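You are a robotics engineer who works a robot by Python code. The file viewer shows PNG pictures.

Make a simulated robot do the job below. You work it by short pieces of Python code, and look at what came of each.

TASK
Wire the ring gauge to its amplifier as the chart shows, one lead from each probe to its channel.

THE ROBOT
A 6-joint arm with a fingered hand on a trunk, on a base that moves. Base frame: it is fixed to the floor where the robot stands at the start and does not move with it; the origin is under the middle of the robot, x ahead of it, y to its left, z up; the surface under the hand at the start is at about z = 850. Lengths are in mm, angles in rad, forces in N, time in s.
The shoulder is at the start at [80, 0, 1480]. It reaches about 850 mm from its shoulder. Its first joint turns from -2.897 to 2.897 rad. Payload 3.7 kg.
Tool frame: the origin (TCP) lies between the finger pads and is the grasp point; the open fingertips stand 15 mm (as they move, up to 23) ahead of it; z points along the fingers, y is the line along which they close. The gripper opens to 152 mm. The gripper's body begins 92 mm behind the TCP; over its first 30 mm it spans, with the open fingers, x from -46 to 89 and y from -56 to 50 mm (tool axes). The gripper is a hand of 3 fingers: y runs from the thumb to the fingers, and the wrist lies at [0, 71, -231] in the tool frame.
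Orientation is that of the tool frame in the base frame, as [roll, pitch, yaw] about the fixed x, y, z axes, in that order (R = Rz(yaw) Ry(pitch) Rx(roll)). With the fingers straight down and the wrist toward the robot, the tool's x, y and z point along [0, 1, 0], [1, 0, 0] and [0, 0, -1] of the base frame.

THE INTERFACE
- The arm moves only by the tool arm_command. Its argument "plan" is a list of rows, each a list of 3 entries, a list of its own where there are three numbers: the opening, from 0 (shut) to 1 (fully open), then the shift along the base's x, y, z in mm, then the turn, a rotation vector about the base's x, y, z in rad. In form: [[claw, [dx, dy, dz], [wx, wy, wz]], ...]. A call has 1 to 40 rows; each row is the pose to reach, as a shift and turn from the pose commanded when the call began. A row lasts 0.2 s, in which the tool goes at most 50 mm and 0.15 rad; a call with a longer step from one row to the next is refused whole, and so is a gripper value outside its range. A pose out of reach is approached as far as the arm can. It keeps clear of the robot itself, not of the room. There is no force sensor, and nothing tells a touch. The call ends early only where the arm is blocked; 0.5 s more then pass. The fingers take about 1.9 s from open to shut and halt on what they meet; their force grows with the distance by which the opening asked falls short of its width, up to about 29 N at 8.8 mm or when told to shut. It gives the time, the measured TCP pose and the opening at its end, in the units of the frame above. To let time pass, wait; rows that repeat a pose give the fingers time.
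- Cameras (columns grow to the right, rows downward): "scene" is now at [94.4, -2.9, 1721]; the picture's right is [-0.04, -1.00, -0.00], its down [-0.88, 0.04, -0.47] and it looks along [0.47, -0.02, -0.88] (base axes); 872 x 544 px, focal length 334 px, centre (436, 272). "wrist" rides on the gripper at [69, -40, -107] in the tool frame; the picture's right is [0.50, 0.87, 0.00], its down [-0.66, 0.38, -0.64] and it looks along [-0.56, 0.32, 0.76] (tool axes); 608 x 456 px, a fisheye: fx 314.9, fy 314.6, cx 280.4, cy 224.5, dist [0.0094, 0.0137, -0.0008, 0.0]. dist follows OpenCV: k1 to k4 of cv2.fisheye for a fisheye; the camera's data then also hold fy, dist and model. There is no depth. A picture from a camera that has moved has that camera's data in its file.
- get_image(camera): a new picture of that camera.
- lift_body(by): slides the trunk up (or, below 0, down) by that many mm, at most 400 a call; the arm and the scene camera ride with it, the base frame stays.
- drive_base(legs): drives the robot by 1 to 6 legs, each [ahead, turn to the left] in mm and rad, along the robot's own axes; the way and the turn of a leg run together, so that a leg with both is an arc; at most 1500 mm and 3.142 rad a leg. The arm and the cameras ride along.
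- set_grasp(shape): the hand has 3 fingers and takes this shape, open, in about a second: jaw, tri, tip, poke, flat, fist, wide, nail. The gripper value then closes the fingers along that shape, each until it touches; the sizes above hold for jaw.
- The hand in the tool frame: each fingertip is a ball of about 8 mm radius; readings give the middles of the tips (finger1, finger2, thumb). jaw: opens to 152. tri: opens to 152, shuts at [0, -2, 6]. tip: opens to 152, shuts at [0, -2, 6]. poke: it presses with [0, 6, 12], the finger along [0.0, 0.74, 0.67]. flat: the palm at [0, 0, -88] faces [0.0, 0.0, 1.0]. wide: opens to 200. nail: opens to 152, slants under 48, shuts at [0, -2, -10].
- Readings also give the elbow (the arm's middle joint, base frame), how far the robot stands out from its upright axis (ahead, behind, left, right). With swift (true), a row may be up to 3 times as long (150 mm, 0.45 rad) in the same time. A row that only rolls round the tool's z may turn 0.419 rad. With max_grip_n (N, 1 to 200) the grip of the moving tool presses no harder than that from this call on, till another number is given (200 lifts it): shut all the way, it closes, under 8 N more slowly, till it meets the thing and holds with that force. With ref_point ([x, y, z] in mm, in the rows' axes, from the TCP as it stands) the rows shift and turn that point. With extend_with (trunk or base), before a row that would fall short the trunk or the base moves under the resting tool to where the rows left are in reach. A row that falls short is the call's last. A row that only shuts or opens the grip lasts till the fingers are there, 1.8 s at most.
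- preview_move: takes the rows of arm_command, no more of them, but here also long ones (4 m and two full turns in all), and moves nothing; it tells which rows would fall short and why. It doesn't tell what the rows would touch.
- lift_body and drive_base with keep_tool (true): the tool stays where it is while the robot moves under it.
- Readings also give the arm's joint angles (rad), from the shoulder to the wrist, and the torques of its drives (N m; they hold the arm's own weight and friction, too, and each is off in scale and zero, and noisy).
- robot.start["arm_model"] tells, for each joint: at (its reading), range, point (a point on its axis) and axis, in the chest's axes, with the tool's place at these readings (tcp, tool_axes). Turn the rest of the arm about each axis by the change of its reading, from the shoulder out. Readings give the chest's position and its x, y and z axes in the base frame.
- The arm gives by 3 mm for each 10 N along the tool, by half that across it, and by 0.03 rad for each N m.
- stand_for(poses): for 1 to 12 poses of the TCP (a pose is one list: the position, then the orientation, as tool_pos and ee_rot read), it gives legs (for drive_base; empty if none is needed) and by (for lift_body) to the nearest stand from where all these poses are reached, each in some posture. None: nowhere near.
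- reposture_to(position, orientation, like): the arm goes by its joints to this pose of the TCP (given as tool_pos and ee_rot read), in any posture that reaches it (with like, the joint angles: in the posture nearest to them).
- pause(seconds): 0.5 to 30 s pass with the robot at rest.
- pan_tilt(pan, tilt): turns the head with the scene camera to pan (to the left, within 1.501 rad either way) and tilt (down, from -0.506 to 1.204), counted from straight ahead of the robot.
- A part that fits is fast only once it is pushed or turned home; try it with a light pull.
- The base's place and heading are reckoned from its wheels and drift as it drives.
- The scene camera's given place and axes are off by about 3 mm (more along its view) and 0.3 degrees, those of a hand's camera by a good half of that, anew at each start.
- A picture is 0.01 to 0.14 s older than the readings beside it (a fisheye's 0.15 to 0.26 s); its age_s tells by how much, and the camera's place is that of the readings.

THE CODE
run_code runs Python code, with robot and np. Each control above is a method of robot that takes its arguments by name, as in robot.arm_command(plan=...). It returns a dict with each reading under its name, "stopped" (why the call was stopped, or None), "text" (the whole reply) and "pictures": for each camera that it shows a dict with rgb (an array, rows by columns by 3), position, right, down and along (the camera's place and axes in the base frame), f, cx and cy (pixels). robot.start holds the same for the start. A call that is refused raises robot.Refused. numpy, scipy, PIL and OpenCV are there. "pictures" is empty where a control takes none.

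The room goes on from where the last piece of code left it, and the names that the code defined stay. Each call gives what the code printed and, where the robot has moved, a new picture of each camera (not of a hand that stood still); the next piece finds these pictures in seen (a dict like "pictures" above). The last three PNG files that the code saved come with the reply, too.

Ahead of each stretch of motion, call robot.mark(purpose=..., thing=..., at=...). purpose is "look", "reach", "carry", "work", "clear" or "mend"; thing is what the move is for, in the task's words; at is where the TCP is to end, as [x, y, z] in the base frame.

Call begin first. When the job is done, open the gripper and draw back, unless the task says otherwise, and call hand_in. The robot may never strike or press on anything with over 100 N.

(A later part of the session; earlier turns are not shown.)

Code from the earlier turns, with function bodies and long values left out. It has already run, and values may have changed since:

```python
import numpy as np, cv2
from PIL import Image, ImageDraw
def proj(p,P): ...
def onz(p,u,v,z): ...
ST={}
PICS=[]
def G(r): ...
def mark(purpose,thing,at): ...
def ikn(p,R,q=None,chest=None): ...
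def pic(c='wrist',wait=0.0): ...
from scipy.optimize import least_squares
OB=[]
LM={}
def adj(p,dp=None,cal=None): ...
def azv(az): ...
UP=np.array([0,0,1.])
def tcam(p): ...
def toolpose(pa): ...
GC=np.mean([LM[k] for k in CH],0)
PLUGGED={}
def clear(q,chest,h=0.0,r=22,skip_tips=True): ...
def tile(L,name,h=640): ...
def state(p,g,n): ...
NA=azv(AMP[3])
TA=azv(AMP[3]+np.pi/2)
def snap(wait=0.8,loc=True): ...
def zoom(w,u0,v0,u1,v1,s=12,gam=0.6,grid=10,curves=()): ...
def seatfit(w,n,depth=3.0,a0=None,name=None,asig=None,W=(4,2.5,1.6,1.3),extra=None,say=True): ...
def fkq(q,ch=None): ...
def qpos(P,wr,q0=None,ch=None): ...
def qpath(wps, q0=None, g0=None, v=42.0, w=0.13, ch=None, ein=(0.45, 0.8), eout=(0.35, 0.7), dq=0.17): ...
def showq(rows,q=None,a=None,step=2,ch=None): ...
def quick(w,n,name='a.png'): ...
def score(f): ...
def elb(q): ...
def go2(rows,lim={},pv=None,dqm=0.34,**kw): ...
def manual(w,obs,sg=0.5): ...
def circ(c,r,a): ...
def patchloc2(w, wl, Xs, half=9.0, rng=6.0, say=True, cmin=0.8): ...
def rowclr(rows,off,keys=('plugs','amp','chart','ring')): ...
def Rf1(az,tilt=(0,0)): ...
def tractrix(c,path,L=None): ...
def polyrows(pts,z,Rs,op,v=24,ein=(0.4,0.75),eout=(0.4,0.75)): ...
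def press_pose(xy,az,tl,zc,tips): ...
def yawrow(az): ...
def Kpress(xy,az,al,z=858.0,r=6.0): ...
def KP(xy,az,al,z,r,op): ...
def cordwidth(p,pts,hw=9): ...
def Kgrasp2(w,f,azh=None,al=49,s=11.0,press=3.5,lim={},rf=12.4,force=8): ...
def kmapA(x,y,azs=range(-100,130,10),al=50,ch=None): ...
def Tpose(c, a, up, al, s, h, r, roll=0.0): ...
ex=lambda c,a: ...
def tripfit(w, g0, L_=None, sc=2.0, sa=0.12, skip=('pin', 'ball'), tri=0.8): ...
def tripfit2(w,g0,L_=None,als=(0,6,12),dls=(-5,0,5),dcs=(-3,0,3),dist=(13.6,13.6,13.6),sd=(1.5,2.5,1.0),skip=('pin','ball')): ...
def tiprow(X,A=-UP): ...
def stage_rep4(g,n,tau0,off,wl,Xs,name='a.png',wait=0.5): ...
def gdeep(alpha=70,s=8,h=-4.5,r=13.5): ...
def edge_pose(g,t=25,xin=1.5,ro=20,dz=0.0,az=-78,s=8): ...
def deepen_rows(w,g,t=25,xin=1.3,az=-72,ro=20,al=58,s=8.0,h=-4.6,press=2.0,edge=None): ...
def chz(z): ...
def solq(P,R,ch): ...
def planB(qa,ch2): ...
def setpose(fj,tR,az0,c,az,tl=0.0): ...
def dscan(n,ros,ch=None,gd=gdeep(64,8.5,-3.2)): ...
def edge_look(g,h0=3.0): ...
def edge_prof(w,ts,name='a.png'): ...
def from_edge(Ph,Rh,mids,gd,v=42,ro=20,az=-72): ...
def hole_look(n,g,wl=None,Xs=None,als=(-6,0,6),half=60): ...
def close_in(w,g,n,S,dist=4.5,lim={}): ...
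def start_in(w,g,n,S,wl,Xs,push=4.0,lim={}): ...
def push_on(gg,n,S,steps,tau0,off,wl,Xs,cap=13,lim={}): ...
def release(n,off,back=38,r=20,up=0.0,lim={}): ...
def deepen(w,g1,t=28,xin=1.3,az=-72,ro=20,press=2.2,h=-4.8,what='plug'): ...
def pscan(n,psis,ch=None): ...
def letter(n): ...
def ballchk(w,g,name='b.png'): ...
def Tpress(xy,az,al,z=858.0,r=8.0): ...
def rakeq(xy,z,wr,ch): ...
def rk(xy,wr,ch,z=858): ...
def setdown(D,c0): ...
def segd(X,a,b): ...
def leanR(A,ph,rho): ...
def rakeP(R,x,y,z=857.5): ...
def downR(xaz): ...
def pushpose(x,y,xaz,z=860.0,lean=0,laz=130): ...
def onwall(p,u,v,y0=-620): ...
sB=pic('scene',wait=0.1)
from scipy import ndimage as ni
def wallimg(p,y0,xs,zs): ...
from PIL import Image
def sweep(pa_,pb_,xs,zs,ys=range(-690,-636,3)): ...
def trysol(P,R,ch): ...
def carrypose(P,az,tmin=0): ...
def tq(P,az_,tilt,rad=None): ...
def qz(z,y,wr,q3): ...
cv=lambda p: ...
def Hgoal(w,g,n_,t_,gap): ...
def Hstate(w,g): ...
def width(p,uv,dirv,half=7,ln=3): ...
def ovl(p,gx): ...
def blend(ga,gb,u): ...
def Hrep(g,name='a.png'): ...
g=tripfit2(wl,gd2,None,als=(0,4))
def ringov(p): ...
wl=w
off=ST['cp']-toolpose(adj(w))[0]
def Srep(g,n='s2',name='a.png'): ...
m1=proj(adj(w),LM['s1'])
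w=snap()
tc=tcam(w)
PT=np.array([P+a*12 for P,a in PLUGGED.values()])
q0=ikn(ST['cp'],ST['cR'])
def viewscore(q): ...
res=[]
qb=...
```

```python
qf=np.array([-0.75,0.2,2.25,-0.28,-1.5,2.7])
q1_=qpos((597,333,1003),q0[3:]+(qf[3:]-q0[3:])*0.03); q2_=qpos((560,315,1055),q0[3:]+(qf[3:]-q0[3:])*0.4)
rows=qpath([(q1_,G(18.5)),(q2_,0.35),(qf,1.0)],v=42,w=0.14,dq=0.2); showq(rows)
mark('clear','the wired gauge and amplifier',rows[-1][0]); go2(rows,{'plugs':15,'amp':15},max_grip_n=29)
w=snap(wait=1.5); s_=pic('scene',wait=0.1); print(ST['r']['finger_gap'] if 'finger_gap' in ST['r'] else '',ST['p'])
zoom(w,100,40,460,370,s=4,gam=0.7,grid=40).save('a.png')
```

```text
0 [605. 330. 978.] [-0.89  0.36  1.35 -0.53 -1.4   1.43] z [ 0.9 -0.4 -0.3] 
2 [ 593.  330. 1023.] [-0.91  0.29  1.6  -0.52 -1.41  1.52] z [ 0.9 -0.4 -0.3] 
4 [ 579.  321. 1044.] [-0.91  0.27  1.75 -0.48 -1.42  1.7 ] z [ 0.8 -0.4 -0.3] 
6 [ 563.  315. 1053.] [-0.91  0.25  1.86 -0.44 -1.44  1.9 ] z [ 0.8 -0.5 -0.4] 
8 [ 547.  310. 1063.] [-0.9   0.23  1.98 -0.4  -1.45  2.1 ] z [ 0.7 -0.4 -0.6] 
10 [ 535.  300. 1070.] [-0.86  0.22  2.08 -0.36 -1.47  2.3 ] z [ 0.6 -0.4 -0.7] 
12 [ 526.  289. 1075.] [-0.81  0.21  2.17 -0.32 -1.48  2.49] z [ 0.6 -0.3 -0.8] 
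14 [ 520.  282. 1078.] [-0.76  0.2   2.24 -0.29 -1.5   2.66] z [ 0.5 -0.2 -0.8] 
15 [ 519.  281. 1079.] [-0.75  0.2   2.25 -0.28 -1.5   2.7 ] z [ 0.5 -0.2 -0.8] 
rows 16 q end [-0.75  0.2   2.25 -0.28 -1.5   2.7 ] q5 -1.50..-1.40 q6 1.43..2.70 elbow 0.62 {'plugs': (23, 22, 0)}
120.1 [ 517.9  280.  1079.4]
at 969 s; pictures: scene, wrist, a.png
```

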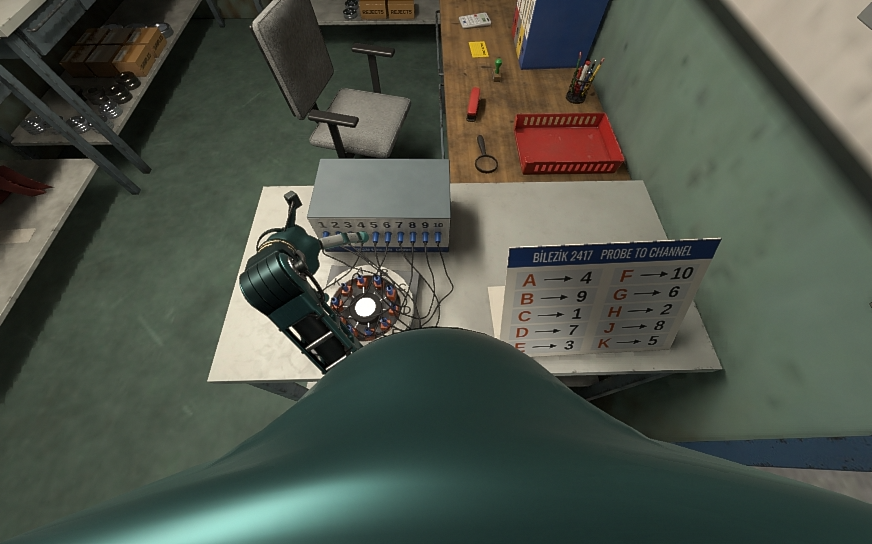

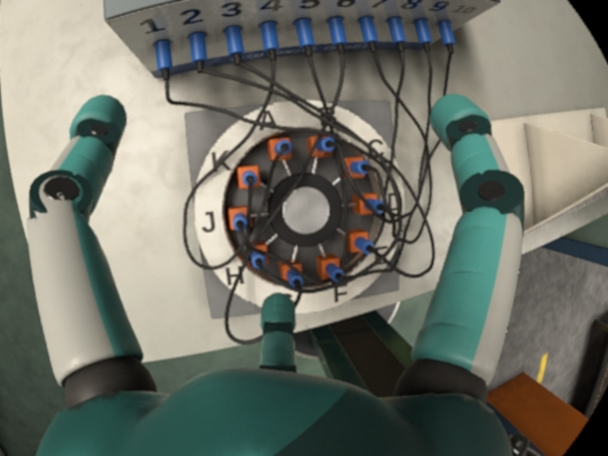

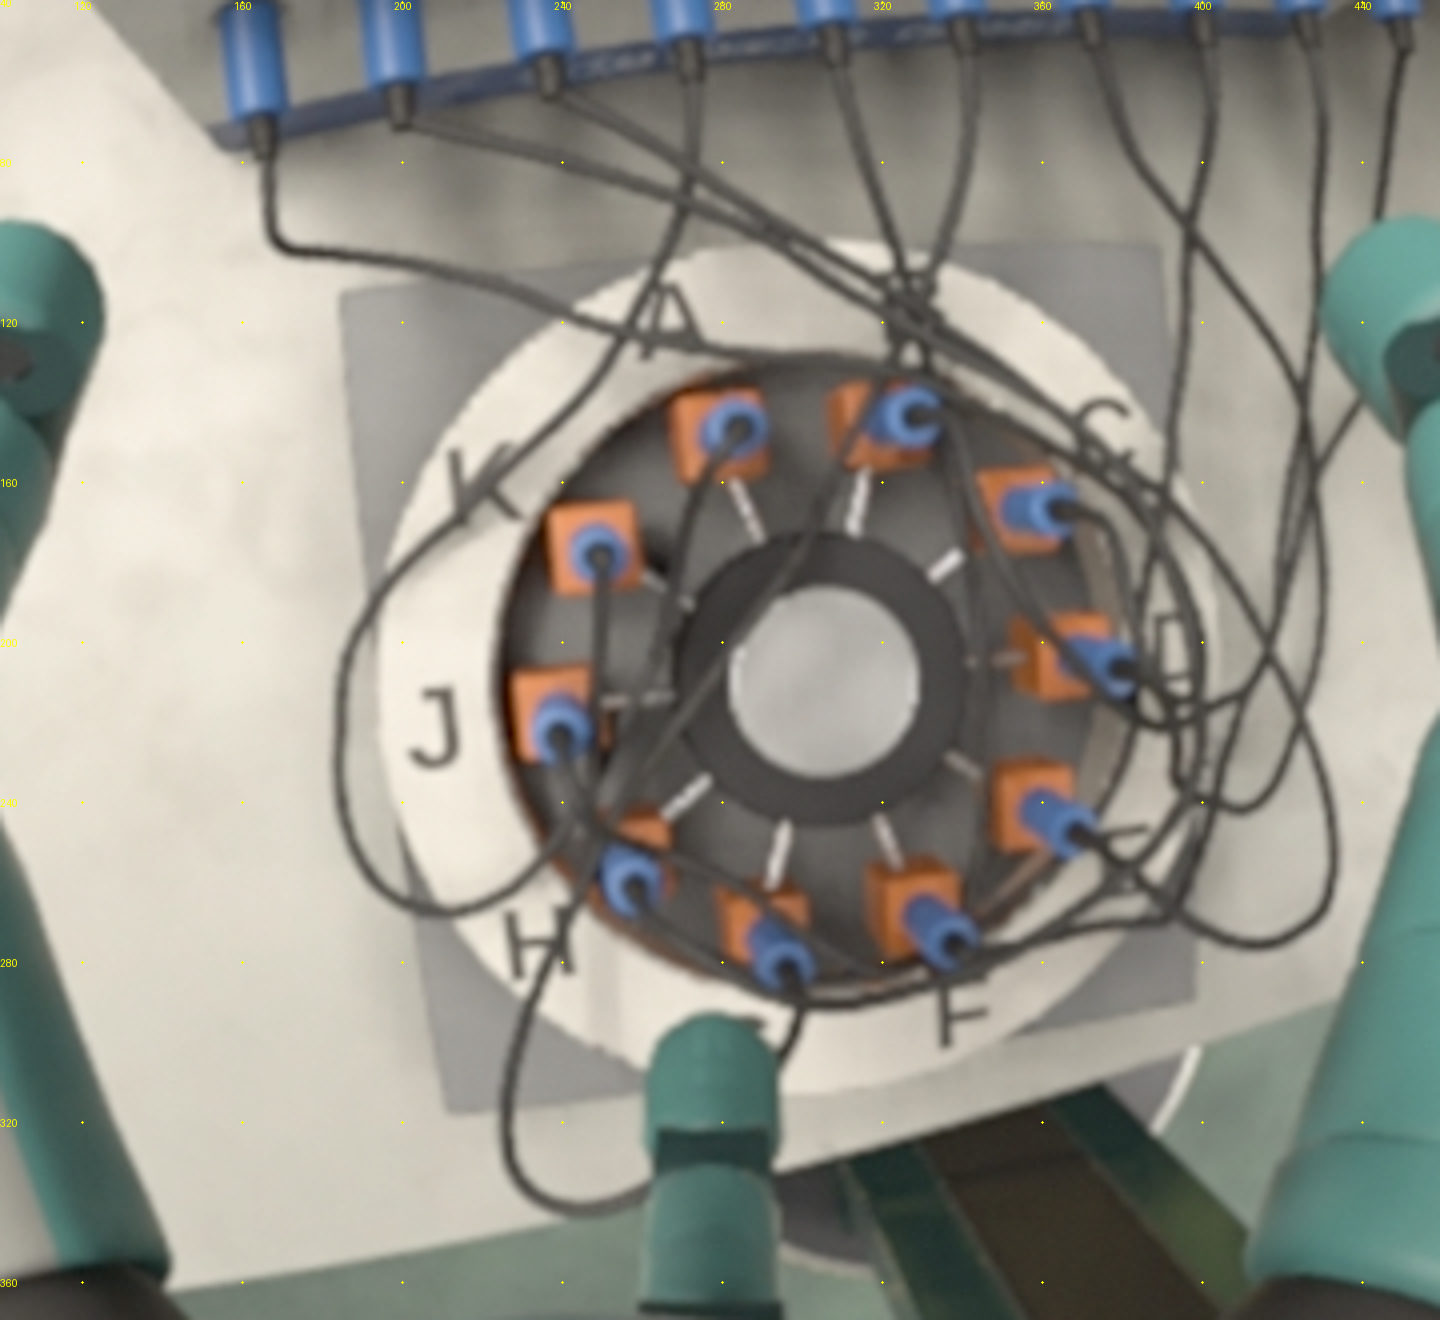

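```python
pa=adj(w); I=w['rgb'].astype(float); B=(I[...,2]-I[...,0])/(I.sum(2)/3+10)
ts_=np.arange(-25,315,0.2); xs_=np.arange(12,-45,-0.2); T_,X_=np.meshgrid(ts_,xs_); Pw=LM['s10']+T_[...,None]*TA+X_[...,None]*NA
uv=proj(pa,Pw.reshape(-1,3)); im=np.stack([ni.map_coordinates(I[...,c_],[uv[:,1],uv[:,0]],order=3,mode='nearest').reshape(T_.shape) for c_ in range(3)],-1)[:,::-1]
Image.fromarray((255*np.clip(im/255,0,1)**0.75).astype(np.uint8)).save('a.png')
o=[]
for k in range(1,11):
    xs=np.arange(-36,-14,0.1); prof=0
    for dt in (-4.6,4.6):
        uv=proj(pa,LM['s%d'%k]+xs[:,None]*NA+TA*dt); prof=prof+ni.map_coordinates(B,[uv[:,1],uv[:,0]],order=1)
    lo,hi=prof[:25].mean(),prof[-40:].mean(); o.append(xs[np.argmax(prof>(lo+hi)/2)])
o=np.array(o); fitl=np.polyval(np.polyfit(range(10),o,1),range(10)); print('rear faces',np.round(o,1),'off the line',np.round(o-fitl,1))
cv=lambda p:[(proj(p,circ(LM[k]+UP*25.7,6.85,UP)),(255,255,0)) for k in 'ABCDEFGHJK']
tile([zoom(pa,215,120,400,305,s=5,gam=0.7,grid=100,curves=cv(pa)),zoom(s_,322,262,410,350,s=10,gam=0.7,grid=100,curves=cv(s_))],'b.png',h=900)
```

```text
rear faces [-26.7 -27.6 -26.4 -25.2 -25.2 -25.  -24.  -24.  -23.2 -23.4] off the line [ 0.5 -0.9 -0.2  0.6  0.1 -0.2  0.4 -0.1  0.3 -0.4]
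at 969 s; pictures: a.png, b.png
```

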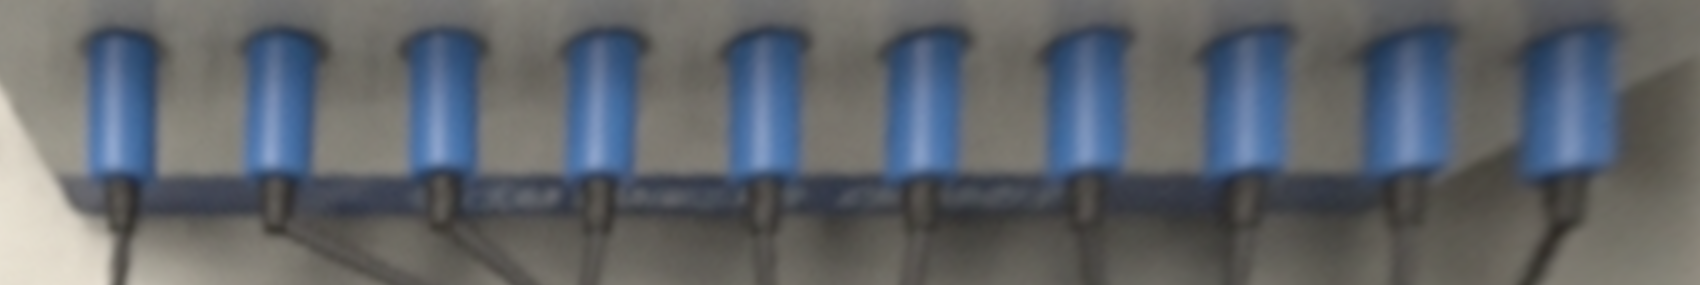

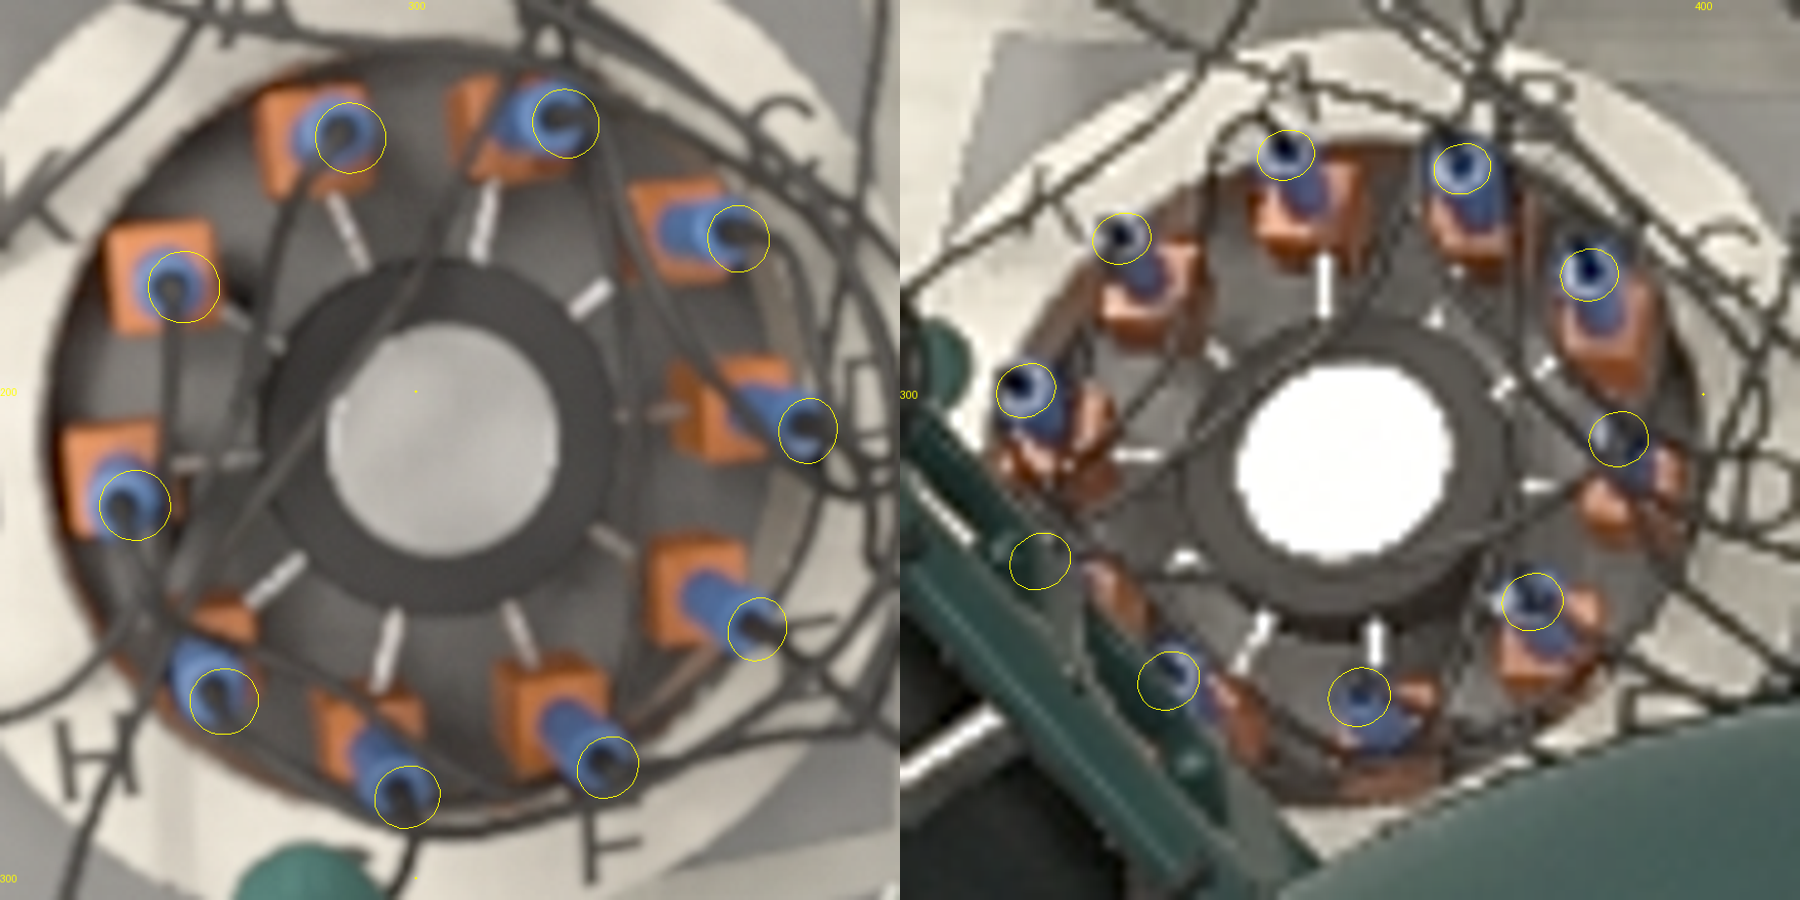

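```python
Lm=I.mean(2); o=[]
for k in range(1,11):
    xs=np.arange(-34,-16,0.1); prof=0
    for dt in (-1,0,1):
        uv=proj(pa,LM['s%d'%k]+xs[:,None]*NA+TA*dt+UP*2); prof=prof+ni.map_coordinates(I[...,2],[uv[:,1],uv[:,0]],order=3)
    o.append(xs[np.argmax(np.gradient(ni.gaussian_filter1d(prof,5)))])
o=np.array(o); print('rear edges',np.round(o,1),'off a smooth curve',np.round(o-np.polyval(np.polyfit(range(10),o,2),range(10)),1))
WP=[p for p in PICS[-30:] if p['rgb'].shape[1]==608 and 'tips' in p]
for p in WP:
    tp,tR=toolpose(p)
    if np.linalg.norm(tp[:2]-LM['H'][:2])<40 and 935<tp[2]<990:
        print('---',np.round(tp))
        for n in 'ABCDEFGJK':
            uv=proj(adj(p),LM[n]+UP*13)
            if 20<uv[0]<590 and 15<uv[1]<330:
                try:
                    o_=[seatfit(p,n,dp,asig=3,say=False,W=(3,2,1.4)) for dp in (9.5,6.5)]; f_=max(o_,key=score)
                    if f_['n']>=45 and f_['rms']<0.5: print('  %s %.1f (n %d)'%(n,f_['depth'],f_['n']),end='')
                except Exception as e: pass
        print()
zoom(sB,270,190,400,300,s=9,gam=0.7,grid=100,curves=[(proj(sB,circ(LM[k]+UP*25.7,6.85,UP)),(255,255,0)) for k in 'ABCDEFGJK']).save('a.png')
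```

```text
rear edges [-23.6 -23.3 -22.3 -23.2 -23.1 -23.  -22.1 -22.  -21.8 -21.9] off a smooth curve [-0.2 -0.   0.8 -0.3 -0.3 -0.4  0.3  0.2  0.2 -0.2]
--- [448. 279. 940.]
  C 10.4 (n 71)  D 9.8 (n 67)  E 9.2 (n 45)  J 7.6 (n 66)
--- [452. 294. 938.]
  A 11.6 (n 69)  B 11.0 (n 53)  C 10.8 (n 57)  D 10.4 (n 68)  F 10.2 (n 52)  J 8.9 (n 64)  K 11.6 (n 59)
--- [470. 284. 973.]
  A 12.0 (n 70)  B 11.6 (n 58)  C 11.5 (n 51)  J 8.9 (n 66)  K 12.0 (n 64)
at 969 s; pictures: a.png
```

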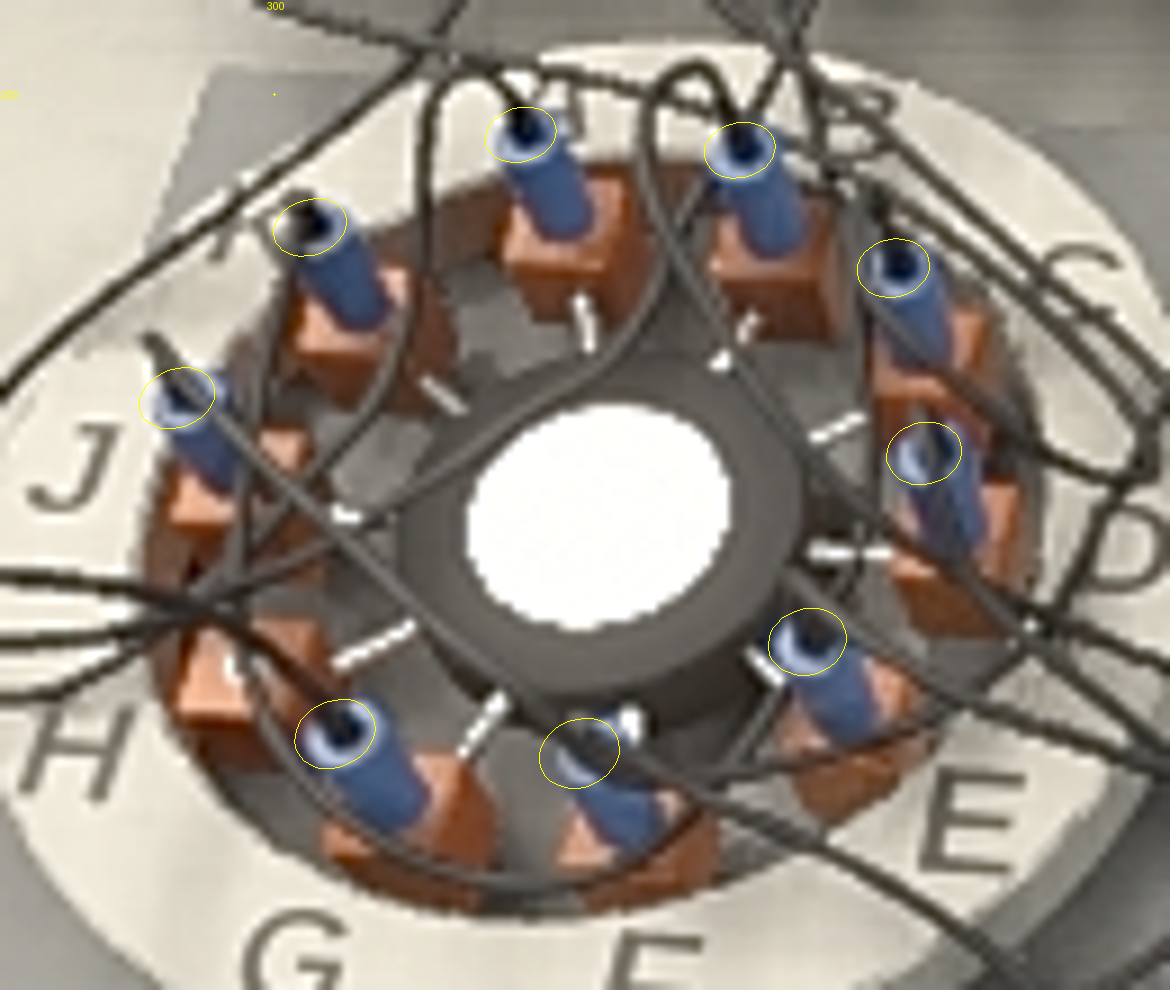

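```python
sel=[p for p in WP if np.linalg.norm(toolpose(p)[0][:2]-LM['H'][:2])<40]
for i,p in enumerate(sel): print(i,np.round(toolpose(p)[0]),np.round(adj(p)['position']))
print({k:np.round(LM[k],2) for k in 'HJKAG'})
print('radius',{k:round(float(np.linalg.norm((LM[k]-GC)[:2])),1) for k in 'ABCDEFGHJK'}); print('angle',{k:round(float(np.degrees(np.arctan2(*(LM[k]-GC)[1::-1]))),1) for k in 'ABCDEFGHJK'})
def foot(p,n,s=7,half=48):
    pa=adj(p); m=proj(pa,LM[n]+UP*5); return zoom(p,m[0]-half,m[1]-half,m[0]+half,m[1]+half,s=s,gam=0.7,grid=10,curves=[(proj(pa,circ(LM[n],6.85,UP)),(0,255,0)),(proj(pa,circ(LM[n]+UP*25.7,6.85,UP)),(255,255,0))])
tile([foot(sel[-1],'J',half=42),foot(sel[-1],'K',half=42),foot(sel[-1],'A',half=42)],'a.png',h=600)
tile([foot(sel[-5],'J',half=55),foot(sel[-5],'K',half=55),foot(sel[0],'J',half=55)],'b.png',h=600)
```

```text
0 [448. 279. 940.] [ 548.  221. 1018.]
1 [446. 286. 925.] [ 551.  227. 1000.]
2 [455. 313. 925.] [ 558.  255. 1000.]
3 [445. 289. 929.] [ 548.  230. 1004.]
4 [446. 287. 922.] [549. 229. 997.]
5 [447. 313. 922.] [550. 255. 997.]
6 [452. 294. 938.] [ 568.  312. 1014.]
7 [451. 293. 929.] [ 563.  311. 1010.]
8 [455. 295. 920.] [ 567.  313. 1002.]
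9 [456. 295. 915.] [567. 313. 996.]
10 [454. 294. 913.] [567. 312. 994.]
11 [470. 284. 973.] [ 583.  303. 1054.]
{'H': array([449.07, 295.98, 896.24]), 'J': array([491.79, 302.5 , 896.25]), 'K': array([530.04, 282.77, 896.26]), 'A': array([550.09, 244.66, 896.24]), 'G': array([418.71, 265.12, 896.25])}
radius {'A': 68.6, 'B': 67.5, 'C': 67.4, 'D': 68.2, 'E': 69.5, 'F': 71.2, 'G': 72.3, 'H': 72.7, 'J': 71.5, 'K': 69.7}
angle {'A': 11.0, 'B': -26.0, 'C': -63.2, 'D': -100.3, 'E': -136.9, 'F': -172.6, 'G': 152.4, 'H': 117.6, 'J': 82.7, 'K': 47.3}
at 969 s; pictures: a.png, b.png
```

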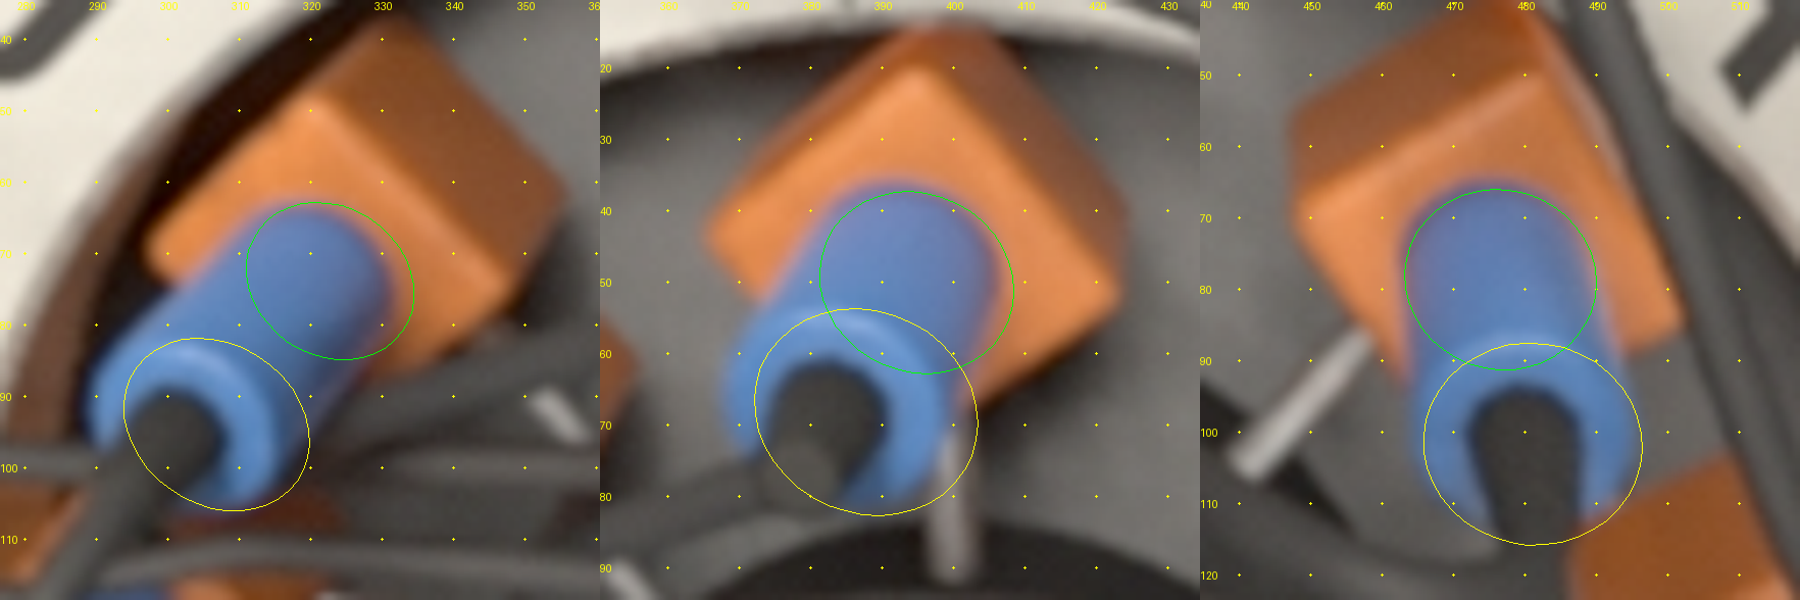

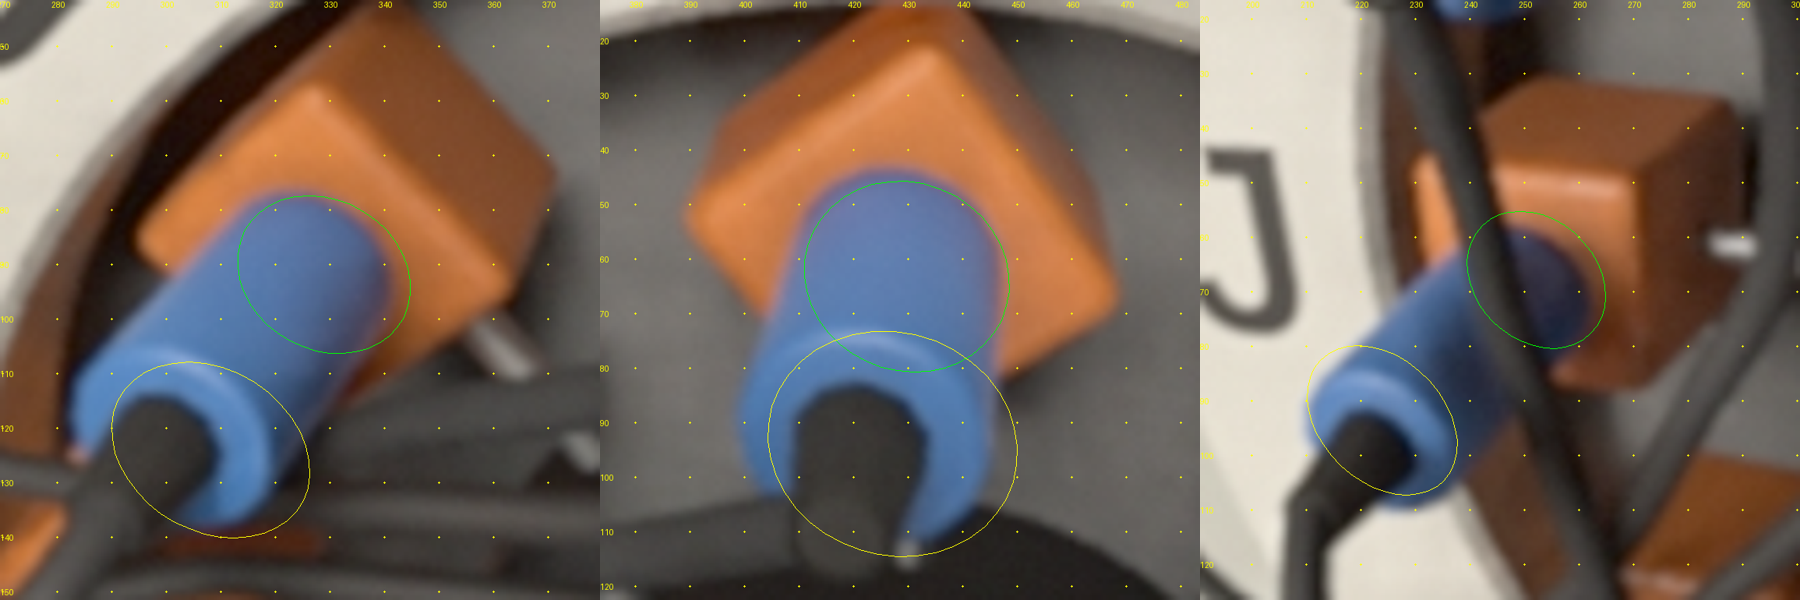

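```python
def footgap(p,n,corners,guess_r=6.85):
    pa=adj(p); Z=LM[n][2]; C=np.array([onz(pa,*uv,Z) for uv in corners]); cen=(C[0]+C[2])/2
    I=p['rgb'].astype(float); Bq=(I[...,2]-I[...,0])/(I.sum(2)/3+10); v=pa['position']-cen; a0=np.arctan2(v[1],v[0]); el=np.arctan2(v[2],np.hypot(*v[:2])); pts=[]
    for a in a0+np.radians(np.arange(-65,66,10)):
        rr=np.arange(2,10.5,0.05); uv=proj(pa,cen+rr[:,None]*azv(a)); pr_=ni.map_coordinates(Bq,[uv[:,1],uv[:,0]],order=1); lo,hi=pr_[-12:].mean(),pr_[:20].mean()
        if hi-lo>0.8: pts.append(cen+rr[np.argmax(pr_<(lo+hi)/2)]*azv(a))
    pts=np.array(pts); s=least_squares(lambda x:np.linalg.norm(pts[:,:2]-x,axis=1)-6.85,cen[:2],loss='soft_l1',f_scale=0.2).x; e=s-cen[:2]
    print(n,'sides',np.round([np.linalg.norm(C[0]-C[1]),np.linalg.norm(C[2]-C[1])],1),'block-LM',np.round(cen-LM[n],1)[:2],'gap %.1f sideways %.1f'%(-(e@azv(a0)[:2])*np.tan(el),e@azv(a0+np.pi/2)[:2]),'el %.0f n %d'%(np.degrees(el),len(pts)))
footgap(sel[7],'J',[(294.3,85),(327.5,57),(363.3,96)]); footgap(sel[7],'K',[(388.7,52),(434.5,20.5),(468.5,67)])
footgap(sel[11],'J',[(296.6,69.5),(320.5,47.5),(348,75.5)]); footgap(sel[11],'K',[(365,43.5),(394.5,19.5),(423.3,52)]); footgap(sel[11],'A',[(447.8,70),(482.5,50),(502,85.5)])
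```

```text
J sides [20.9 21.1] block-LM [0.7 0.9] gap 2.5 sideways 0.7 el 58 n 14
K sides [20.8 20.2] block-LM [1.1 1.6] gap 3.1 sideways 0.2 el 70 n 14
J sides [21.  21.2] block-LM [0.7 1.1] gap 3.5 sideways 0.3 el 60 n 14
K sides [20.2 21. ] block-LM [0.9 1.4] gap 3.4 sideways 0.3 el 71 n 14
A sides [20.6 20.7] block-LM [0. 1.] gap 0.9 sideways -0.4 el 67 n 14
at 969 s; pictures: none, as the robot has not moved
```

```python
rowsJ=[]
for i,p in enumerate(PICS):
    if p['rgb'].shape[1]!=608 or 'tips' not in p: continue
    pa_=adj(p); X=LM['J']+UP*13; v=pa_['position']-X; D=np.linalg.norm(v)
    if D>260 or (X-pa_['position'])@np.asarray(pa_['along'])<0.5*D: continue
    uv=proj(pa_,X)
    if not(15<uv[0]<590 and 15<uv[1]<440): continue
    px=p['rgb'][int(uv[1])-2:int(uv[1])+3,int(uv[0])-2:int(uv[0])+3].reshape(-1,3).mean(0)
    if px[2]<px[0]*1.35 or px[2]<px[1]*1.15: continue
    out=''
    for n in 'JKAG':
        u2=proj(pa_,LM[n]+UP*13)
        if not(15<u2[0]<590 and 15<u2[1]<440): continue
        try:
            f_=max([seatfit(p,n,dp,asig=3,say=False,W=(3,2,1.4)) for dp in (9.5,7)],key=score)
            if f_['n']>=40 and f_['rms']<0.55: out+='  %s %.1f(%d)'%(n,f_['depth'],f_['n'])
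        except Exception: pass
    if 'J' in out: print(i,'range %d az %d el %d'%(D,np.degrees(np.arctan2(v[1],v[0])),np.degrees(np.arcsin(v[2]/D))),[o[1] for o in OB if o[0] is p],out)
```

```text
181 range 177 az -36 el 45 ['D']   J 9.0(53)  K 8.9(64)  A 10.4(68)  G 9.6(64)
204 range 167 az -39 el 57 ['B', 'C', 'E']   J 10.4(53)  K 9.8(60)  A 6.8(62)  G 9.4(60)
205 range 140 az -38 el 52 []   J 10.6(49)  A 15.2(56)
206 range 206 az -64 el 58 ['D', 'F']   J 9.8(53)  G 10.0(56)
223 range 253 az -61 el 24 ['C', 'B']   J 11.4(45)  G 10.3(41)
228 range 108 az -4 el 75 ['s10', 'D']   J 11.1(55)  K 11.5(43)  A 9.2(57)
235 range 245 az -59 el 25 []   J 10.4(60)  G 9.8(45)
237 range 249 az -59 el 22 []   J 7.6(60)
276 range 252 az -36 el 37 ['E']   J 9.6(64)  K 10.2(58)
277 range 251 az -35 el 35 ['E']   J 9.2(59)  K 9.5(70)
295 range 199 az -89 el 14 ['D', 'E']   J 10.1(49)  K 9.9(52)
298 range 154 az -71 el 52 ['D', 'E', 'H', 'F']   J 9.4(60)  K 8.6(49)
299 range 132 az -74 el 50 ['D', 'E', 'H']   J 9.3(59)
300 range 132 az -73 el 50 ['D', 'E', 'H']   J 9.1(58)
303 range 191 az -97 el 37 ['D']   J 8.5(48)
306 range 215 az -92 el 44 ['D']   J 7.7(51)
309 range 215 az -91 el 44 []   J 7.8(42)
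334 range 246 az -72 el 19 ['C']   J 9.1(54)  K 9.6(48)  A 10.1(56)
335 range 245 az -72 el 18 ['C']   J 8.8(51)  K 10.0(45)  A 10.1(60)
336 range 244 az -72 el 17 ['C']   J 8.4(50)  K 9.8(42)  A 10.1(59)
439 range 147 az -55 el 47 ['H']   J 7.6(66)
441 range 131 az -51 el 43 []   J 7.7(63)
443 range 131 az -52 el 45 ['H']   J 8.2(65)
445 range 127 az -52 el 43 []   J 7.9(62)  G 10.7(46)
446 range 115 az -39 el 49 []   J 8.2(58)
447 range 130 az 7 el 53 ['H']   J 8.9(64)  K 11.6(59)  A 11.6(69)
449 range 123 az 6 el 54 ['H']   J 8.9(66)  K 10.9(66)  A 10.7(65)
450 range 119 az 8 el 50 []   J 9.2(67)  K 13.0(46)  A 11.0(67)
451 range 114 az 7 el 48 []   J 8.3(67)  K 12.0(48)  A 10.0(64)
452 range 113 az 7 el 48 []   J 8.7(63)  K 12.4(44)  A 10.2(66)
453 range 171 az 0 el 57 []   J 8.9(66)  K 11.9(64)  A 12.2(70)
at 969 s; pictures: none, as the robot has not moved
```

```python
ims=[]
for i,p in list(enumerate(PICS))[-16:]+list(enumerate(PICS))[405:422]:
    if p['rgb'].shape[1]!=608 or 'tips' not in p: continue
    pa_=adj(p); o=''
    for n in 'JKHAG':
        X=LM[n]; v=pa_['position']-X; D=np.linalg.norm(v); uv=proj(pa_,X); el=np.degrees(np.arcsin(v[2]/D))
        if 3<uv[0]<600 and 3<uv[1]<450 and el<35 and D<260: o+='  %s %s D%d el%d'%(n,np.round(uv).astype(int),D,el)
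    if o: print(i,o)
```

```text
452   G [299 239] D183 el32
460   J [  8 394] D149 el24  K [ 72 324] D155 el23  A [118 302] D189 el19
461   J [ 12 433] D155 el22  K [ 68 359] D158 el21  A [113 330] D190 el17
462   K [ 61 378] D161 el21  A [106 345] D192 el17
463   K [ 54 390] D162 el21  A [100 356] D192 el17
464   K [ 55 388] D163 el20  A [101 354] D193 el17
465   J [ 27 359] D167 el27  K [ 80 299] D178 el25  A [119 284] D213 el21
405   J [ 93 121] D222 el25  K [69 66] D202 el28  H [135 167] D226 el25  A [76  9] D172 el33  G [187 196] D213 el26
406   J [ 91 124] D221 el24  K [67 68] D201 el27  H [133 169] D225 el24  A [73 11] D171 el33  G [185 199] D212 el26
413   K [ 44 326] D127 el30  A [107 304] D159 el24
414   K [ 34 351] D128 el29  A [ 97 323] D159 el23
415   K [ 21 369] D132 el29  A [ 87 338] D161 el23
416   K [  4 389] D134 el29  A [ 73 354] D160 el24
417   K [  7 388] D135 el29  A [ 75 353] D162 el24
418   K [ 47 285] D147 el34  A [102 274] D180 el27
at 969 s; pictures: none, as the robot has not moved
```

```python
def rectv(p,n,half=24,px=0.1):
    pa=adj(p); X=LM[n]+UP*6; v=X-pa['position']; v/=np.linalg.norm(v); r_=np.cross(v,UP); r_/=np.linalg.norm(r_); u_=np.cross(r_,v)
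    a=np.arange(-half*0.8,half*0.8,px); b=np.arange(half*1.15,-half*0.85,-px); A_,B_=np.meshgrid(a,b); uv=proj(pa,(X+A_[...,None]*r_+B_[...,None]*u_).reshape(-1,3)); I=p['rgb'].astype(float)
    im=np.stack([ni.map_coordinates(I[...,c_],[uv[:,1],uv[:,0]],order=3,mode='constant').reshape(A_.shape) for c_ in range(3)],-1); return Image.fromarray((255*np.clip(im/np.percentile(im,99),0,1)**0.65).astype(np.uint8))
tile([rectv(PICS[465],'J'),rectv(PICS[460],'J'),rectv(PICS[418],'K'),rectv(PICS[413],'K')],'a.png',h=480)
tile([rectv(PICS[336],'J'),rectv(PICS[336],'K'),rectv(PICS[336],'A'),rectv(PICS[295],'J')],'b.png',h=480)
tile([rectv(PICS[439],'J'),rectv(PICS[299],'J'),rectv(PICS[439],'C'),rectv(PICS[439],'D')],'c.png',h=480)
```

```text
at 969 s; pictures: a.png, b.png, c.png
```

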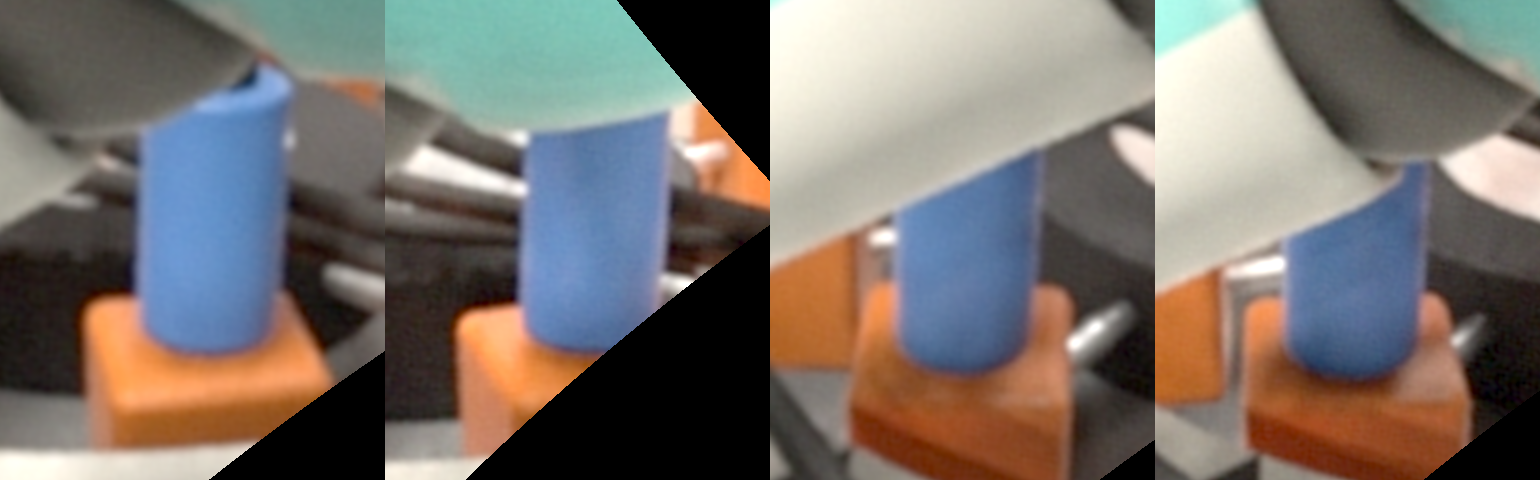

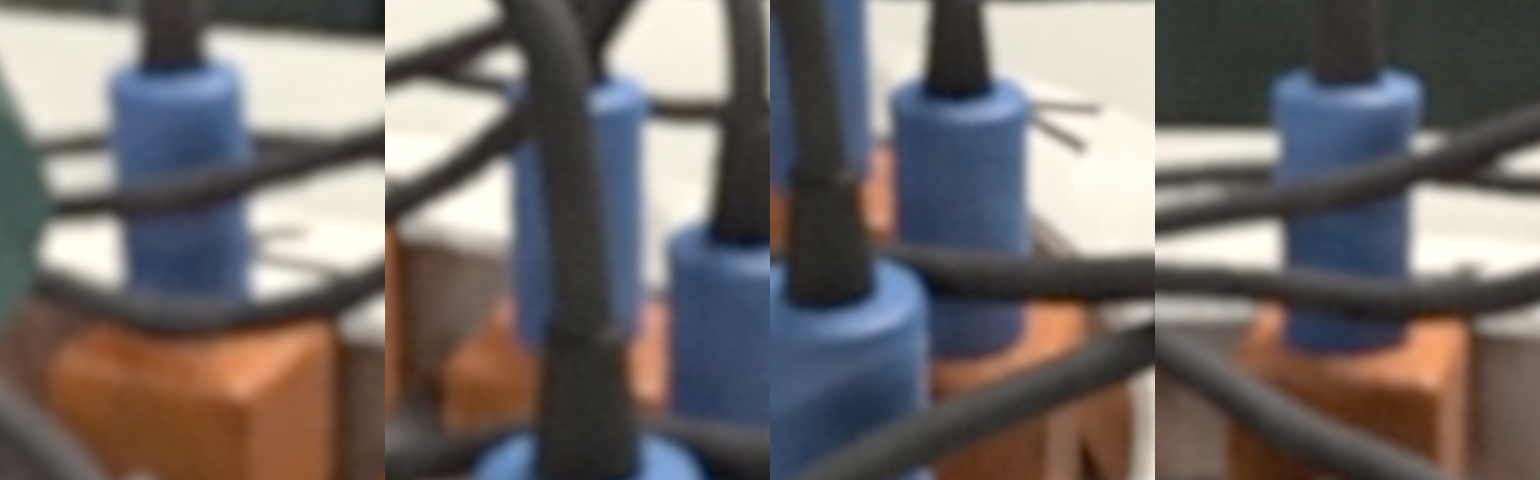

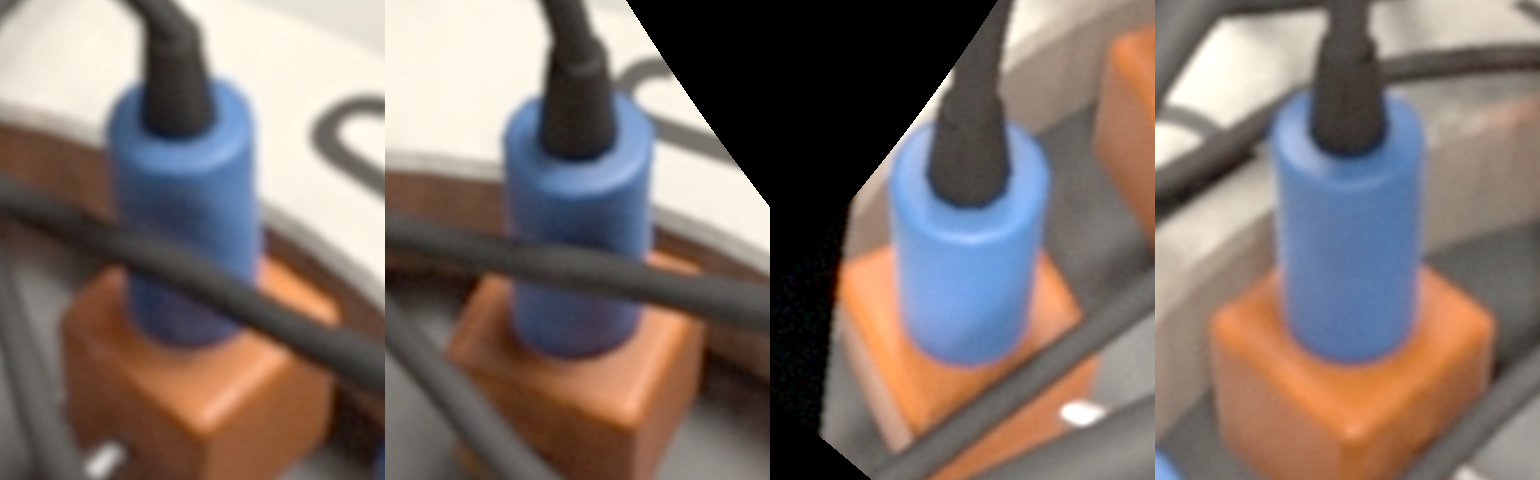

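```python
def views(n,first=404):
    o=[]
    for i,p in list(enumerate(PICS))[first:]:
        if p['rgb'].shape[1]!=608 or 'tips' not in p: continue
        pa_=adj(p); X=LM[n]; v=pa_['position']-X; D=np.linalg.norm(v); uv=proj(pa_,X); el=np.degrees(np.arcsin(v[2]/D))
        if not(12<uv[0]<595 and 12<uv[1]<445 and D<270): continue
        u2=proj(pa_,X+UP*5+v/D*6); u3=proj(pa_,X+v*[1,1,0]/np.linalg.norm(v[:2])*9)
        a=p['rgb'][int(u2[1]),int(u2[0])].astype(float); b=p['rgb'][int(np.clip(u3[1],0,455)),int(np.clip(u3[0],0,607))].astype(float)
        if a[2]>a[0]*1.3 and a[2]>a[1]*1.1 and b[0]>b[2]*1.3: o.append((round(el),round(D),i))
    return sorted(o)
for n in 'ABCDEFGHK': print(n,views(n)[:5])
ims=[]
for n in 'ABCDEFGH':
    v_=views(n)
    if v_: im=rectv(PICS[v_[0][2]],n); ImageDraw.Draw(im).text((5,5),'%s el %d pic %d'%(n,v_[0][0],v_[0][2]),fill=(255,255,0)); ims.append(im)
tile(ims[:4],'a.png',h=480); tile(ims[4:],'b.png',h=480)
```

```text
A [(55, 120, 452), (55, 122, 451), (56, 127, 450), (59, 132, 449), (59, 137, 447)]
B [(55, 191, 453)]
C [(33, 180, 452), (33, 181, 451), (37, 187, 449), (38, 192, 447), (47, 217, 453)]
D [(29, 201, 452), (29, 203, 451), (31, 206, 450), (33, 207, 449), (34, 213, 447)]
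E [(36, 171, 446), (36, 178, 442), (39, 161, 445), (41, 165, 443)]
F [(29, 204, 452), (29, 205, 451), (30, 208, 450), (33, 209, 449), (35, 174, 446)]
G [(34, 188, 450), (35, 258, 407)]
H [(50, 207, 453)]
K [(21, 162, 463), (21, 164, 464), (28, 202, 406), (28, 203, 405), (29, 128, 414)]
at 969 s; pictures: a.png, b.png
```

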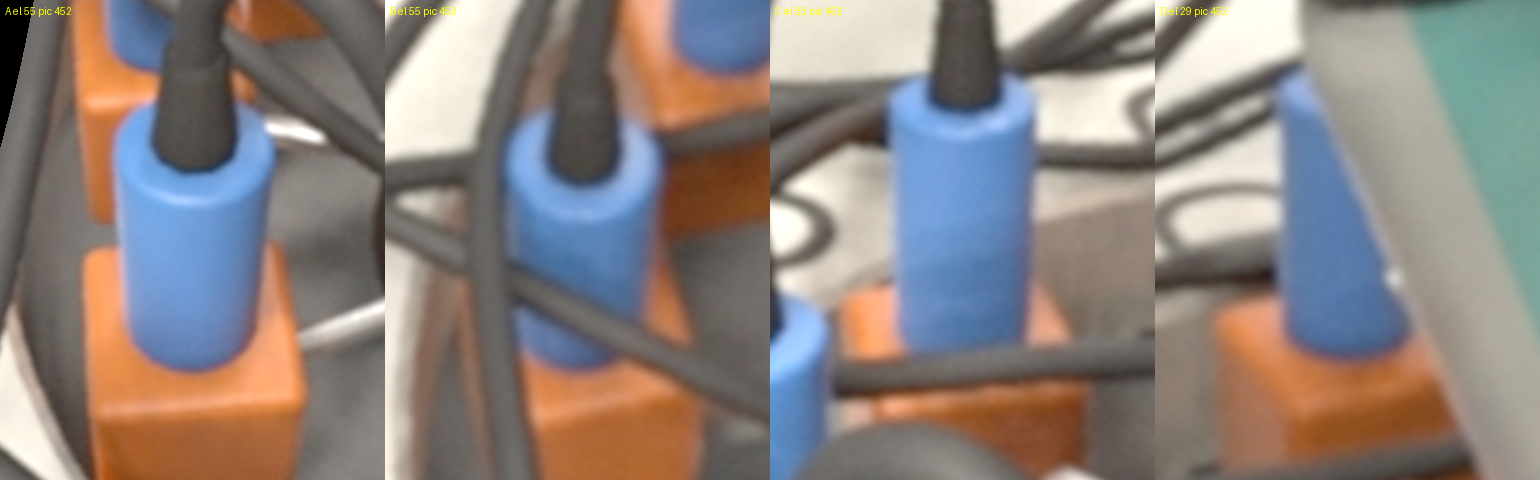

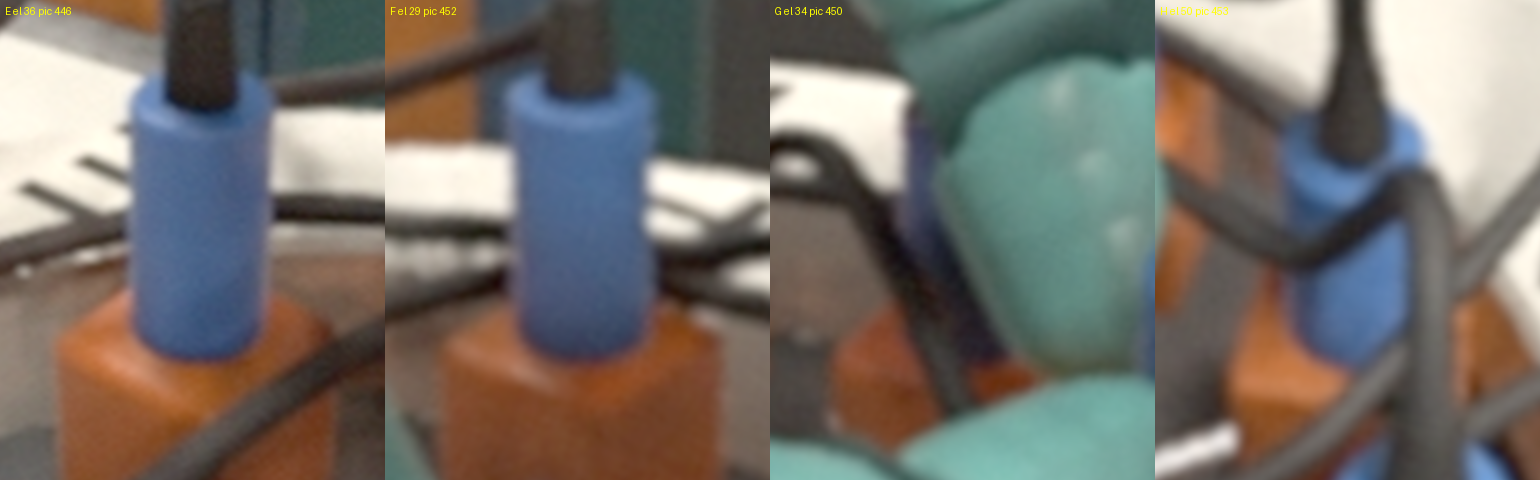

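```python
q0=ikn(ST['cp'],ST['cR']); x_=ST['cR'][:,0]; print('now xaz',np.degrees(np.arctan2(x_[1],x_[0])),np.round(q0,2))
for xaz in (40,25,55,160,280,265,295,-20):
    o=[]
    for z_ in (975,936,930):
        q=trysol(np.r_[LM['J'][:2],z_],downR(xaz),ST['chest']); o.append(None if q is None else (np.round(q,2),clear(q,ST['chest'],ST['h'],r=22 if z_>950 else 13)['amp'][0]))
    print(xaz,o)
```

```text
now xaz -44.66894619097256 [-0.75  0.2   2.25 -0.28 -1.5   2.7 ]
40 [None, None, None]
25 [None, (array([-0.41,  0.35,  1.59,  0.74, -1.88,  1.78]), 114), (array([-0.41,  0.35,  1.57,  0.74, -1.87,  1.77]), 114)]
55 [None, None, None]
160 [None, None, None]
280 [(array([-0.66,  0.22,  1.94, -0.29, -1.52, -2.76]), 113), (array([-0.66,  0.18,  1.84, -0.3 , -1.39, -2.72]), 104), (array([-0.66,  0.17,  1.83, -0.3 , -1.37, -2.71]), 103)]
265 [(array([-0.71,  0.25,  1.9 , -0.46, -1.61, -2.52]), 111), (array([-0.71,  0.21,  1.8 , -0.47, -1.48, -2.46]), 114), (array([-0.71,  0.2 ,  1.79, -0.47, -1.46, -2.45]), 114)]
295 [None, None, None]
-20 [(array([-0.46,  0.25,  1.9 ,  0.47, -1.61,  2.51]), 101), (array([-0.46,  0.21,  1.8 ,  0.47, -1.49,  2.45]), 83), (array([-0.46,  0.21,  1.78,  0.47, -1.47,  2.44]), 81)]
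at 969 s; pictures: none, as the robot has not moved
```

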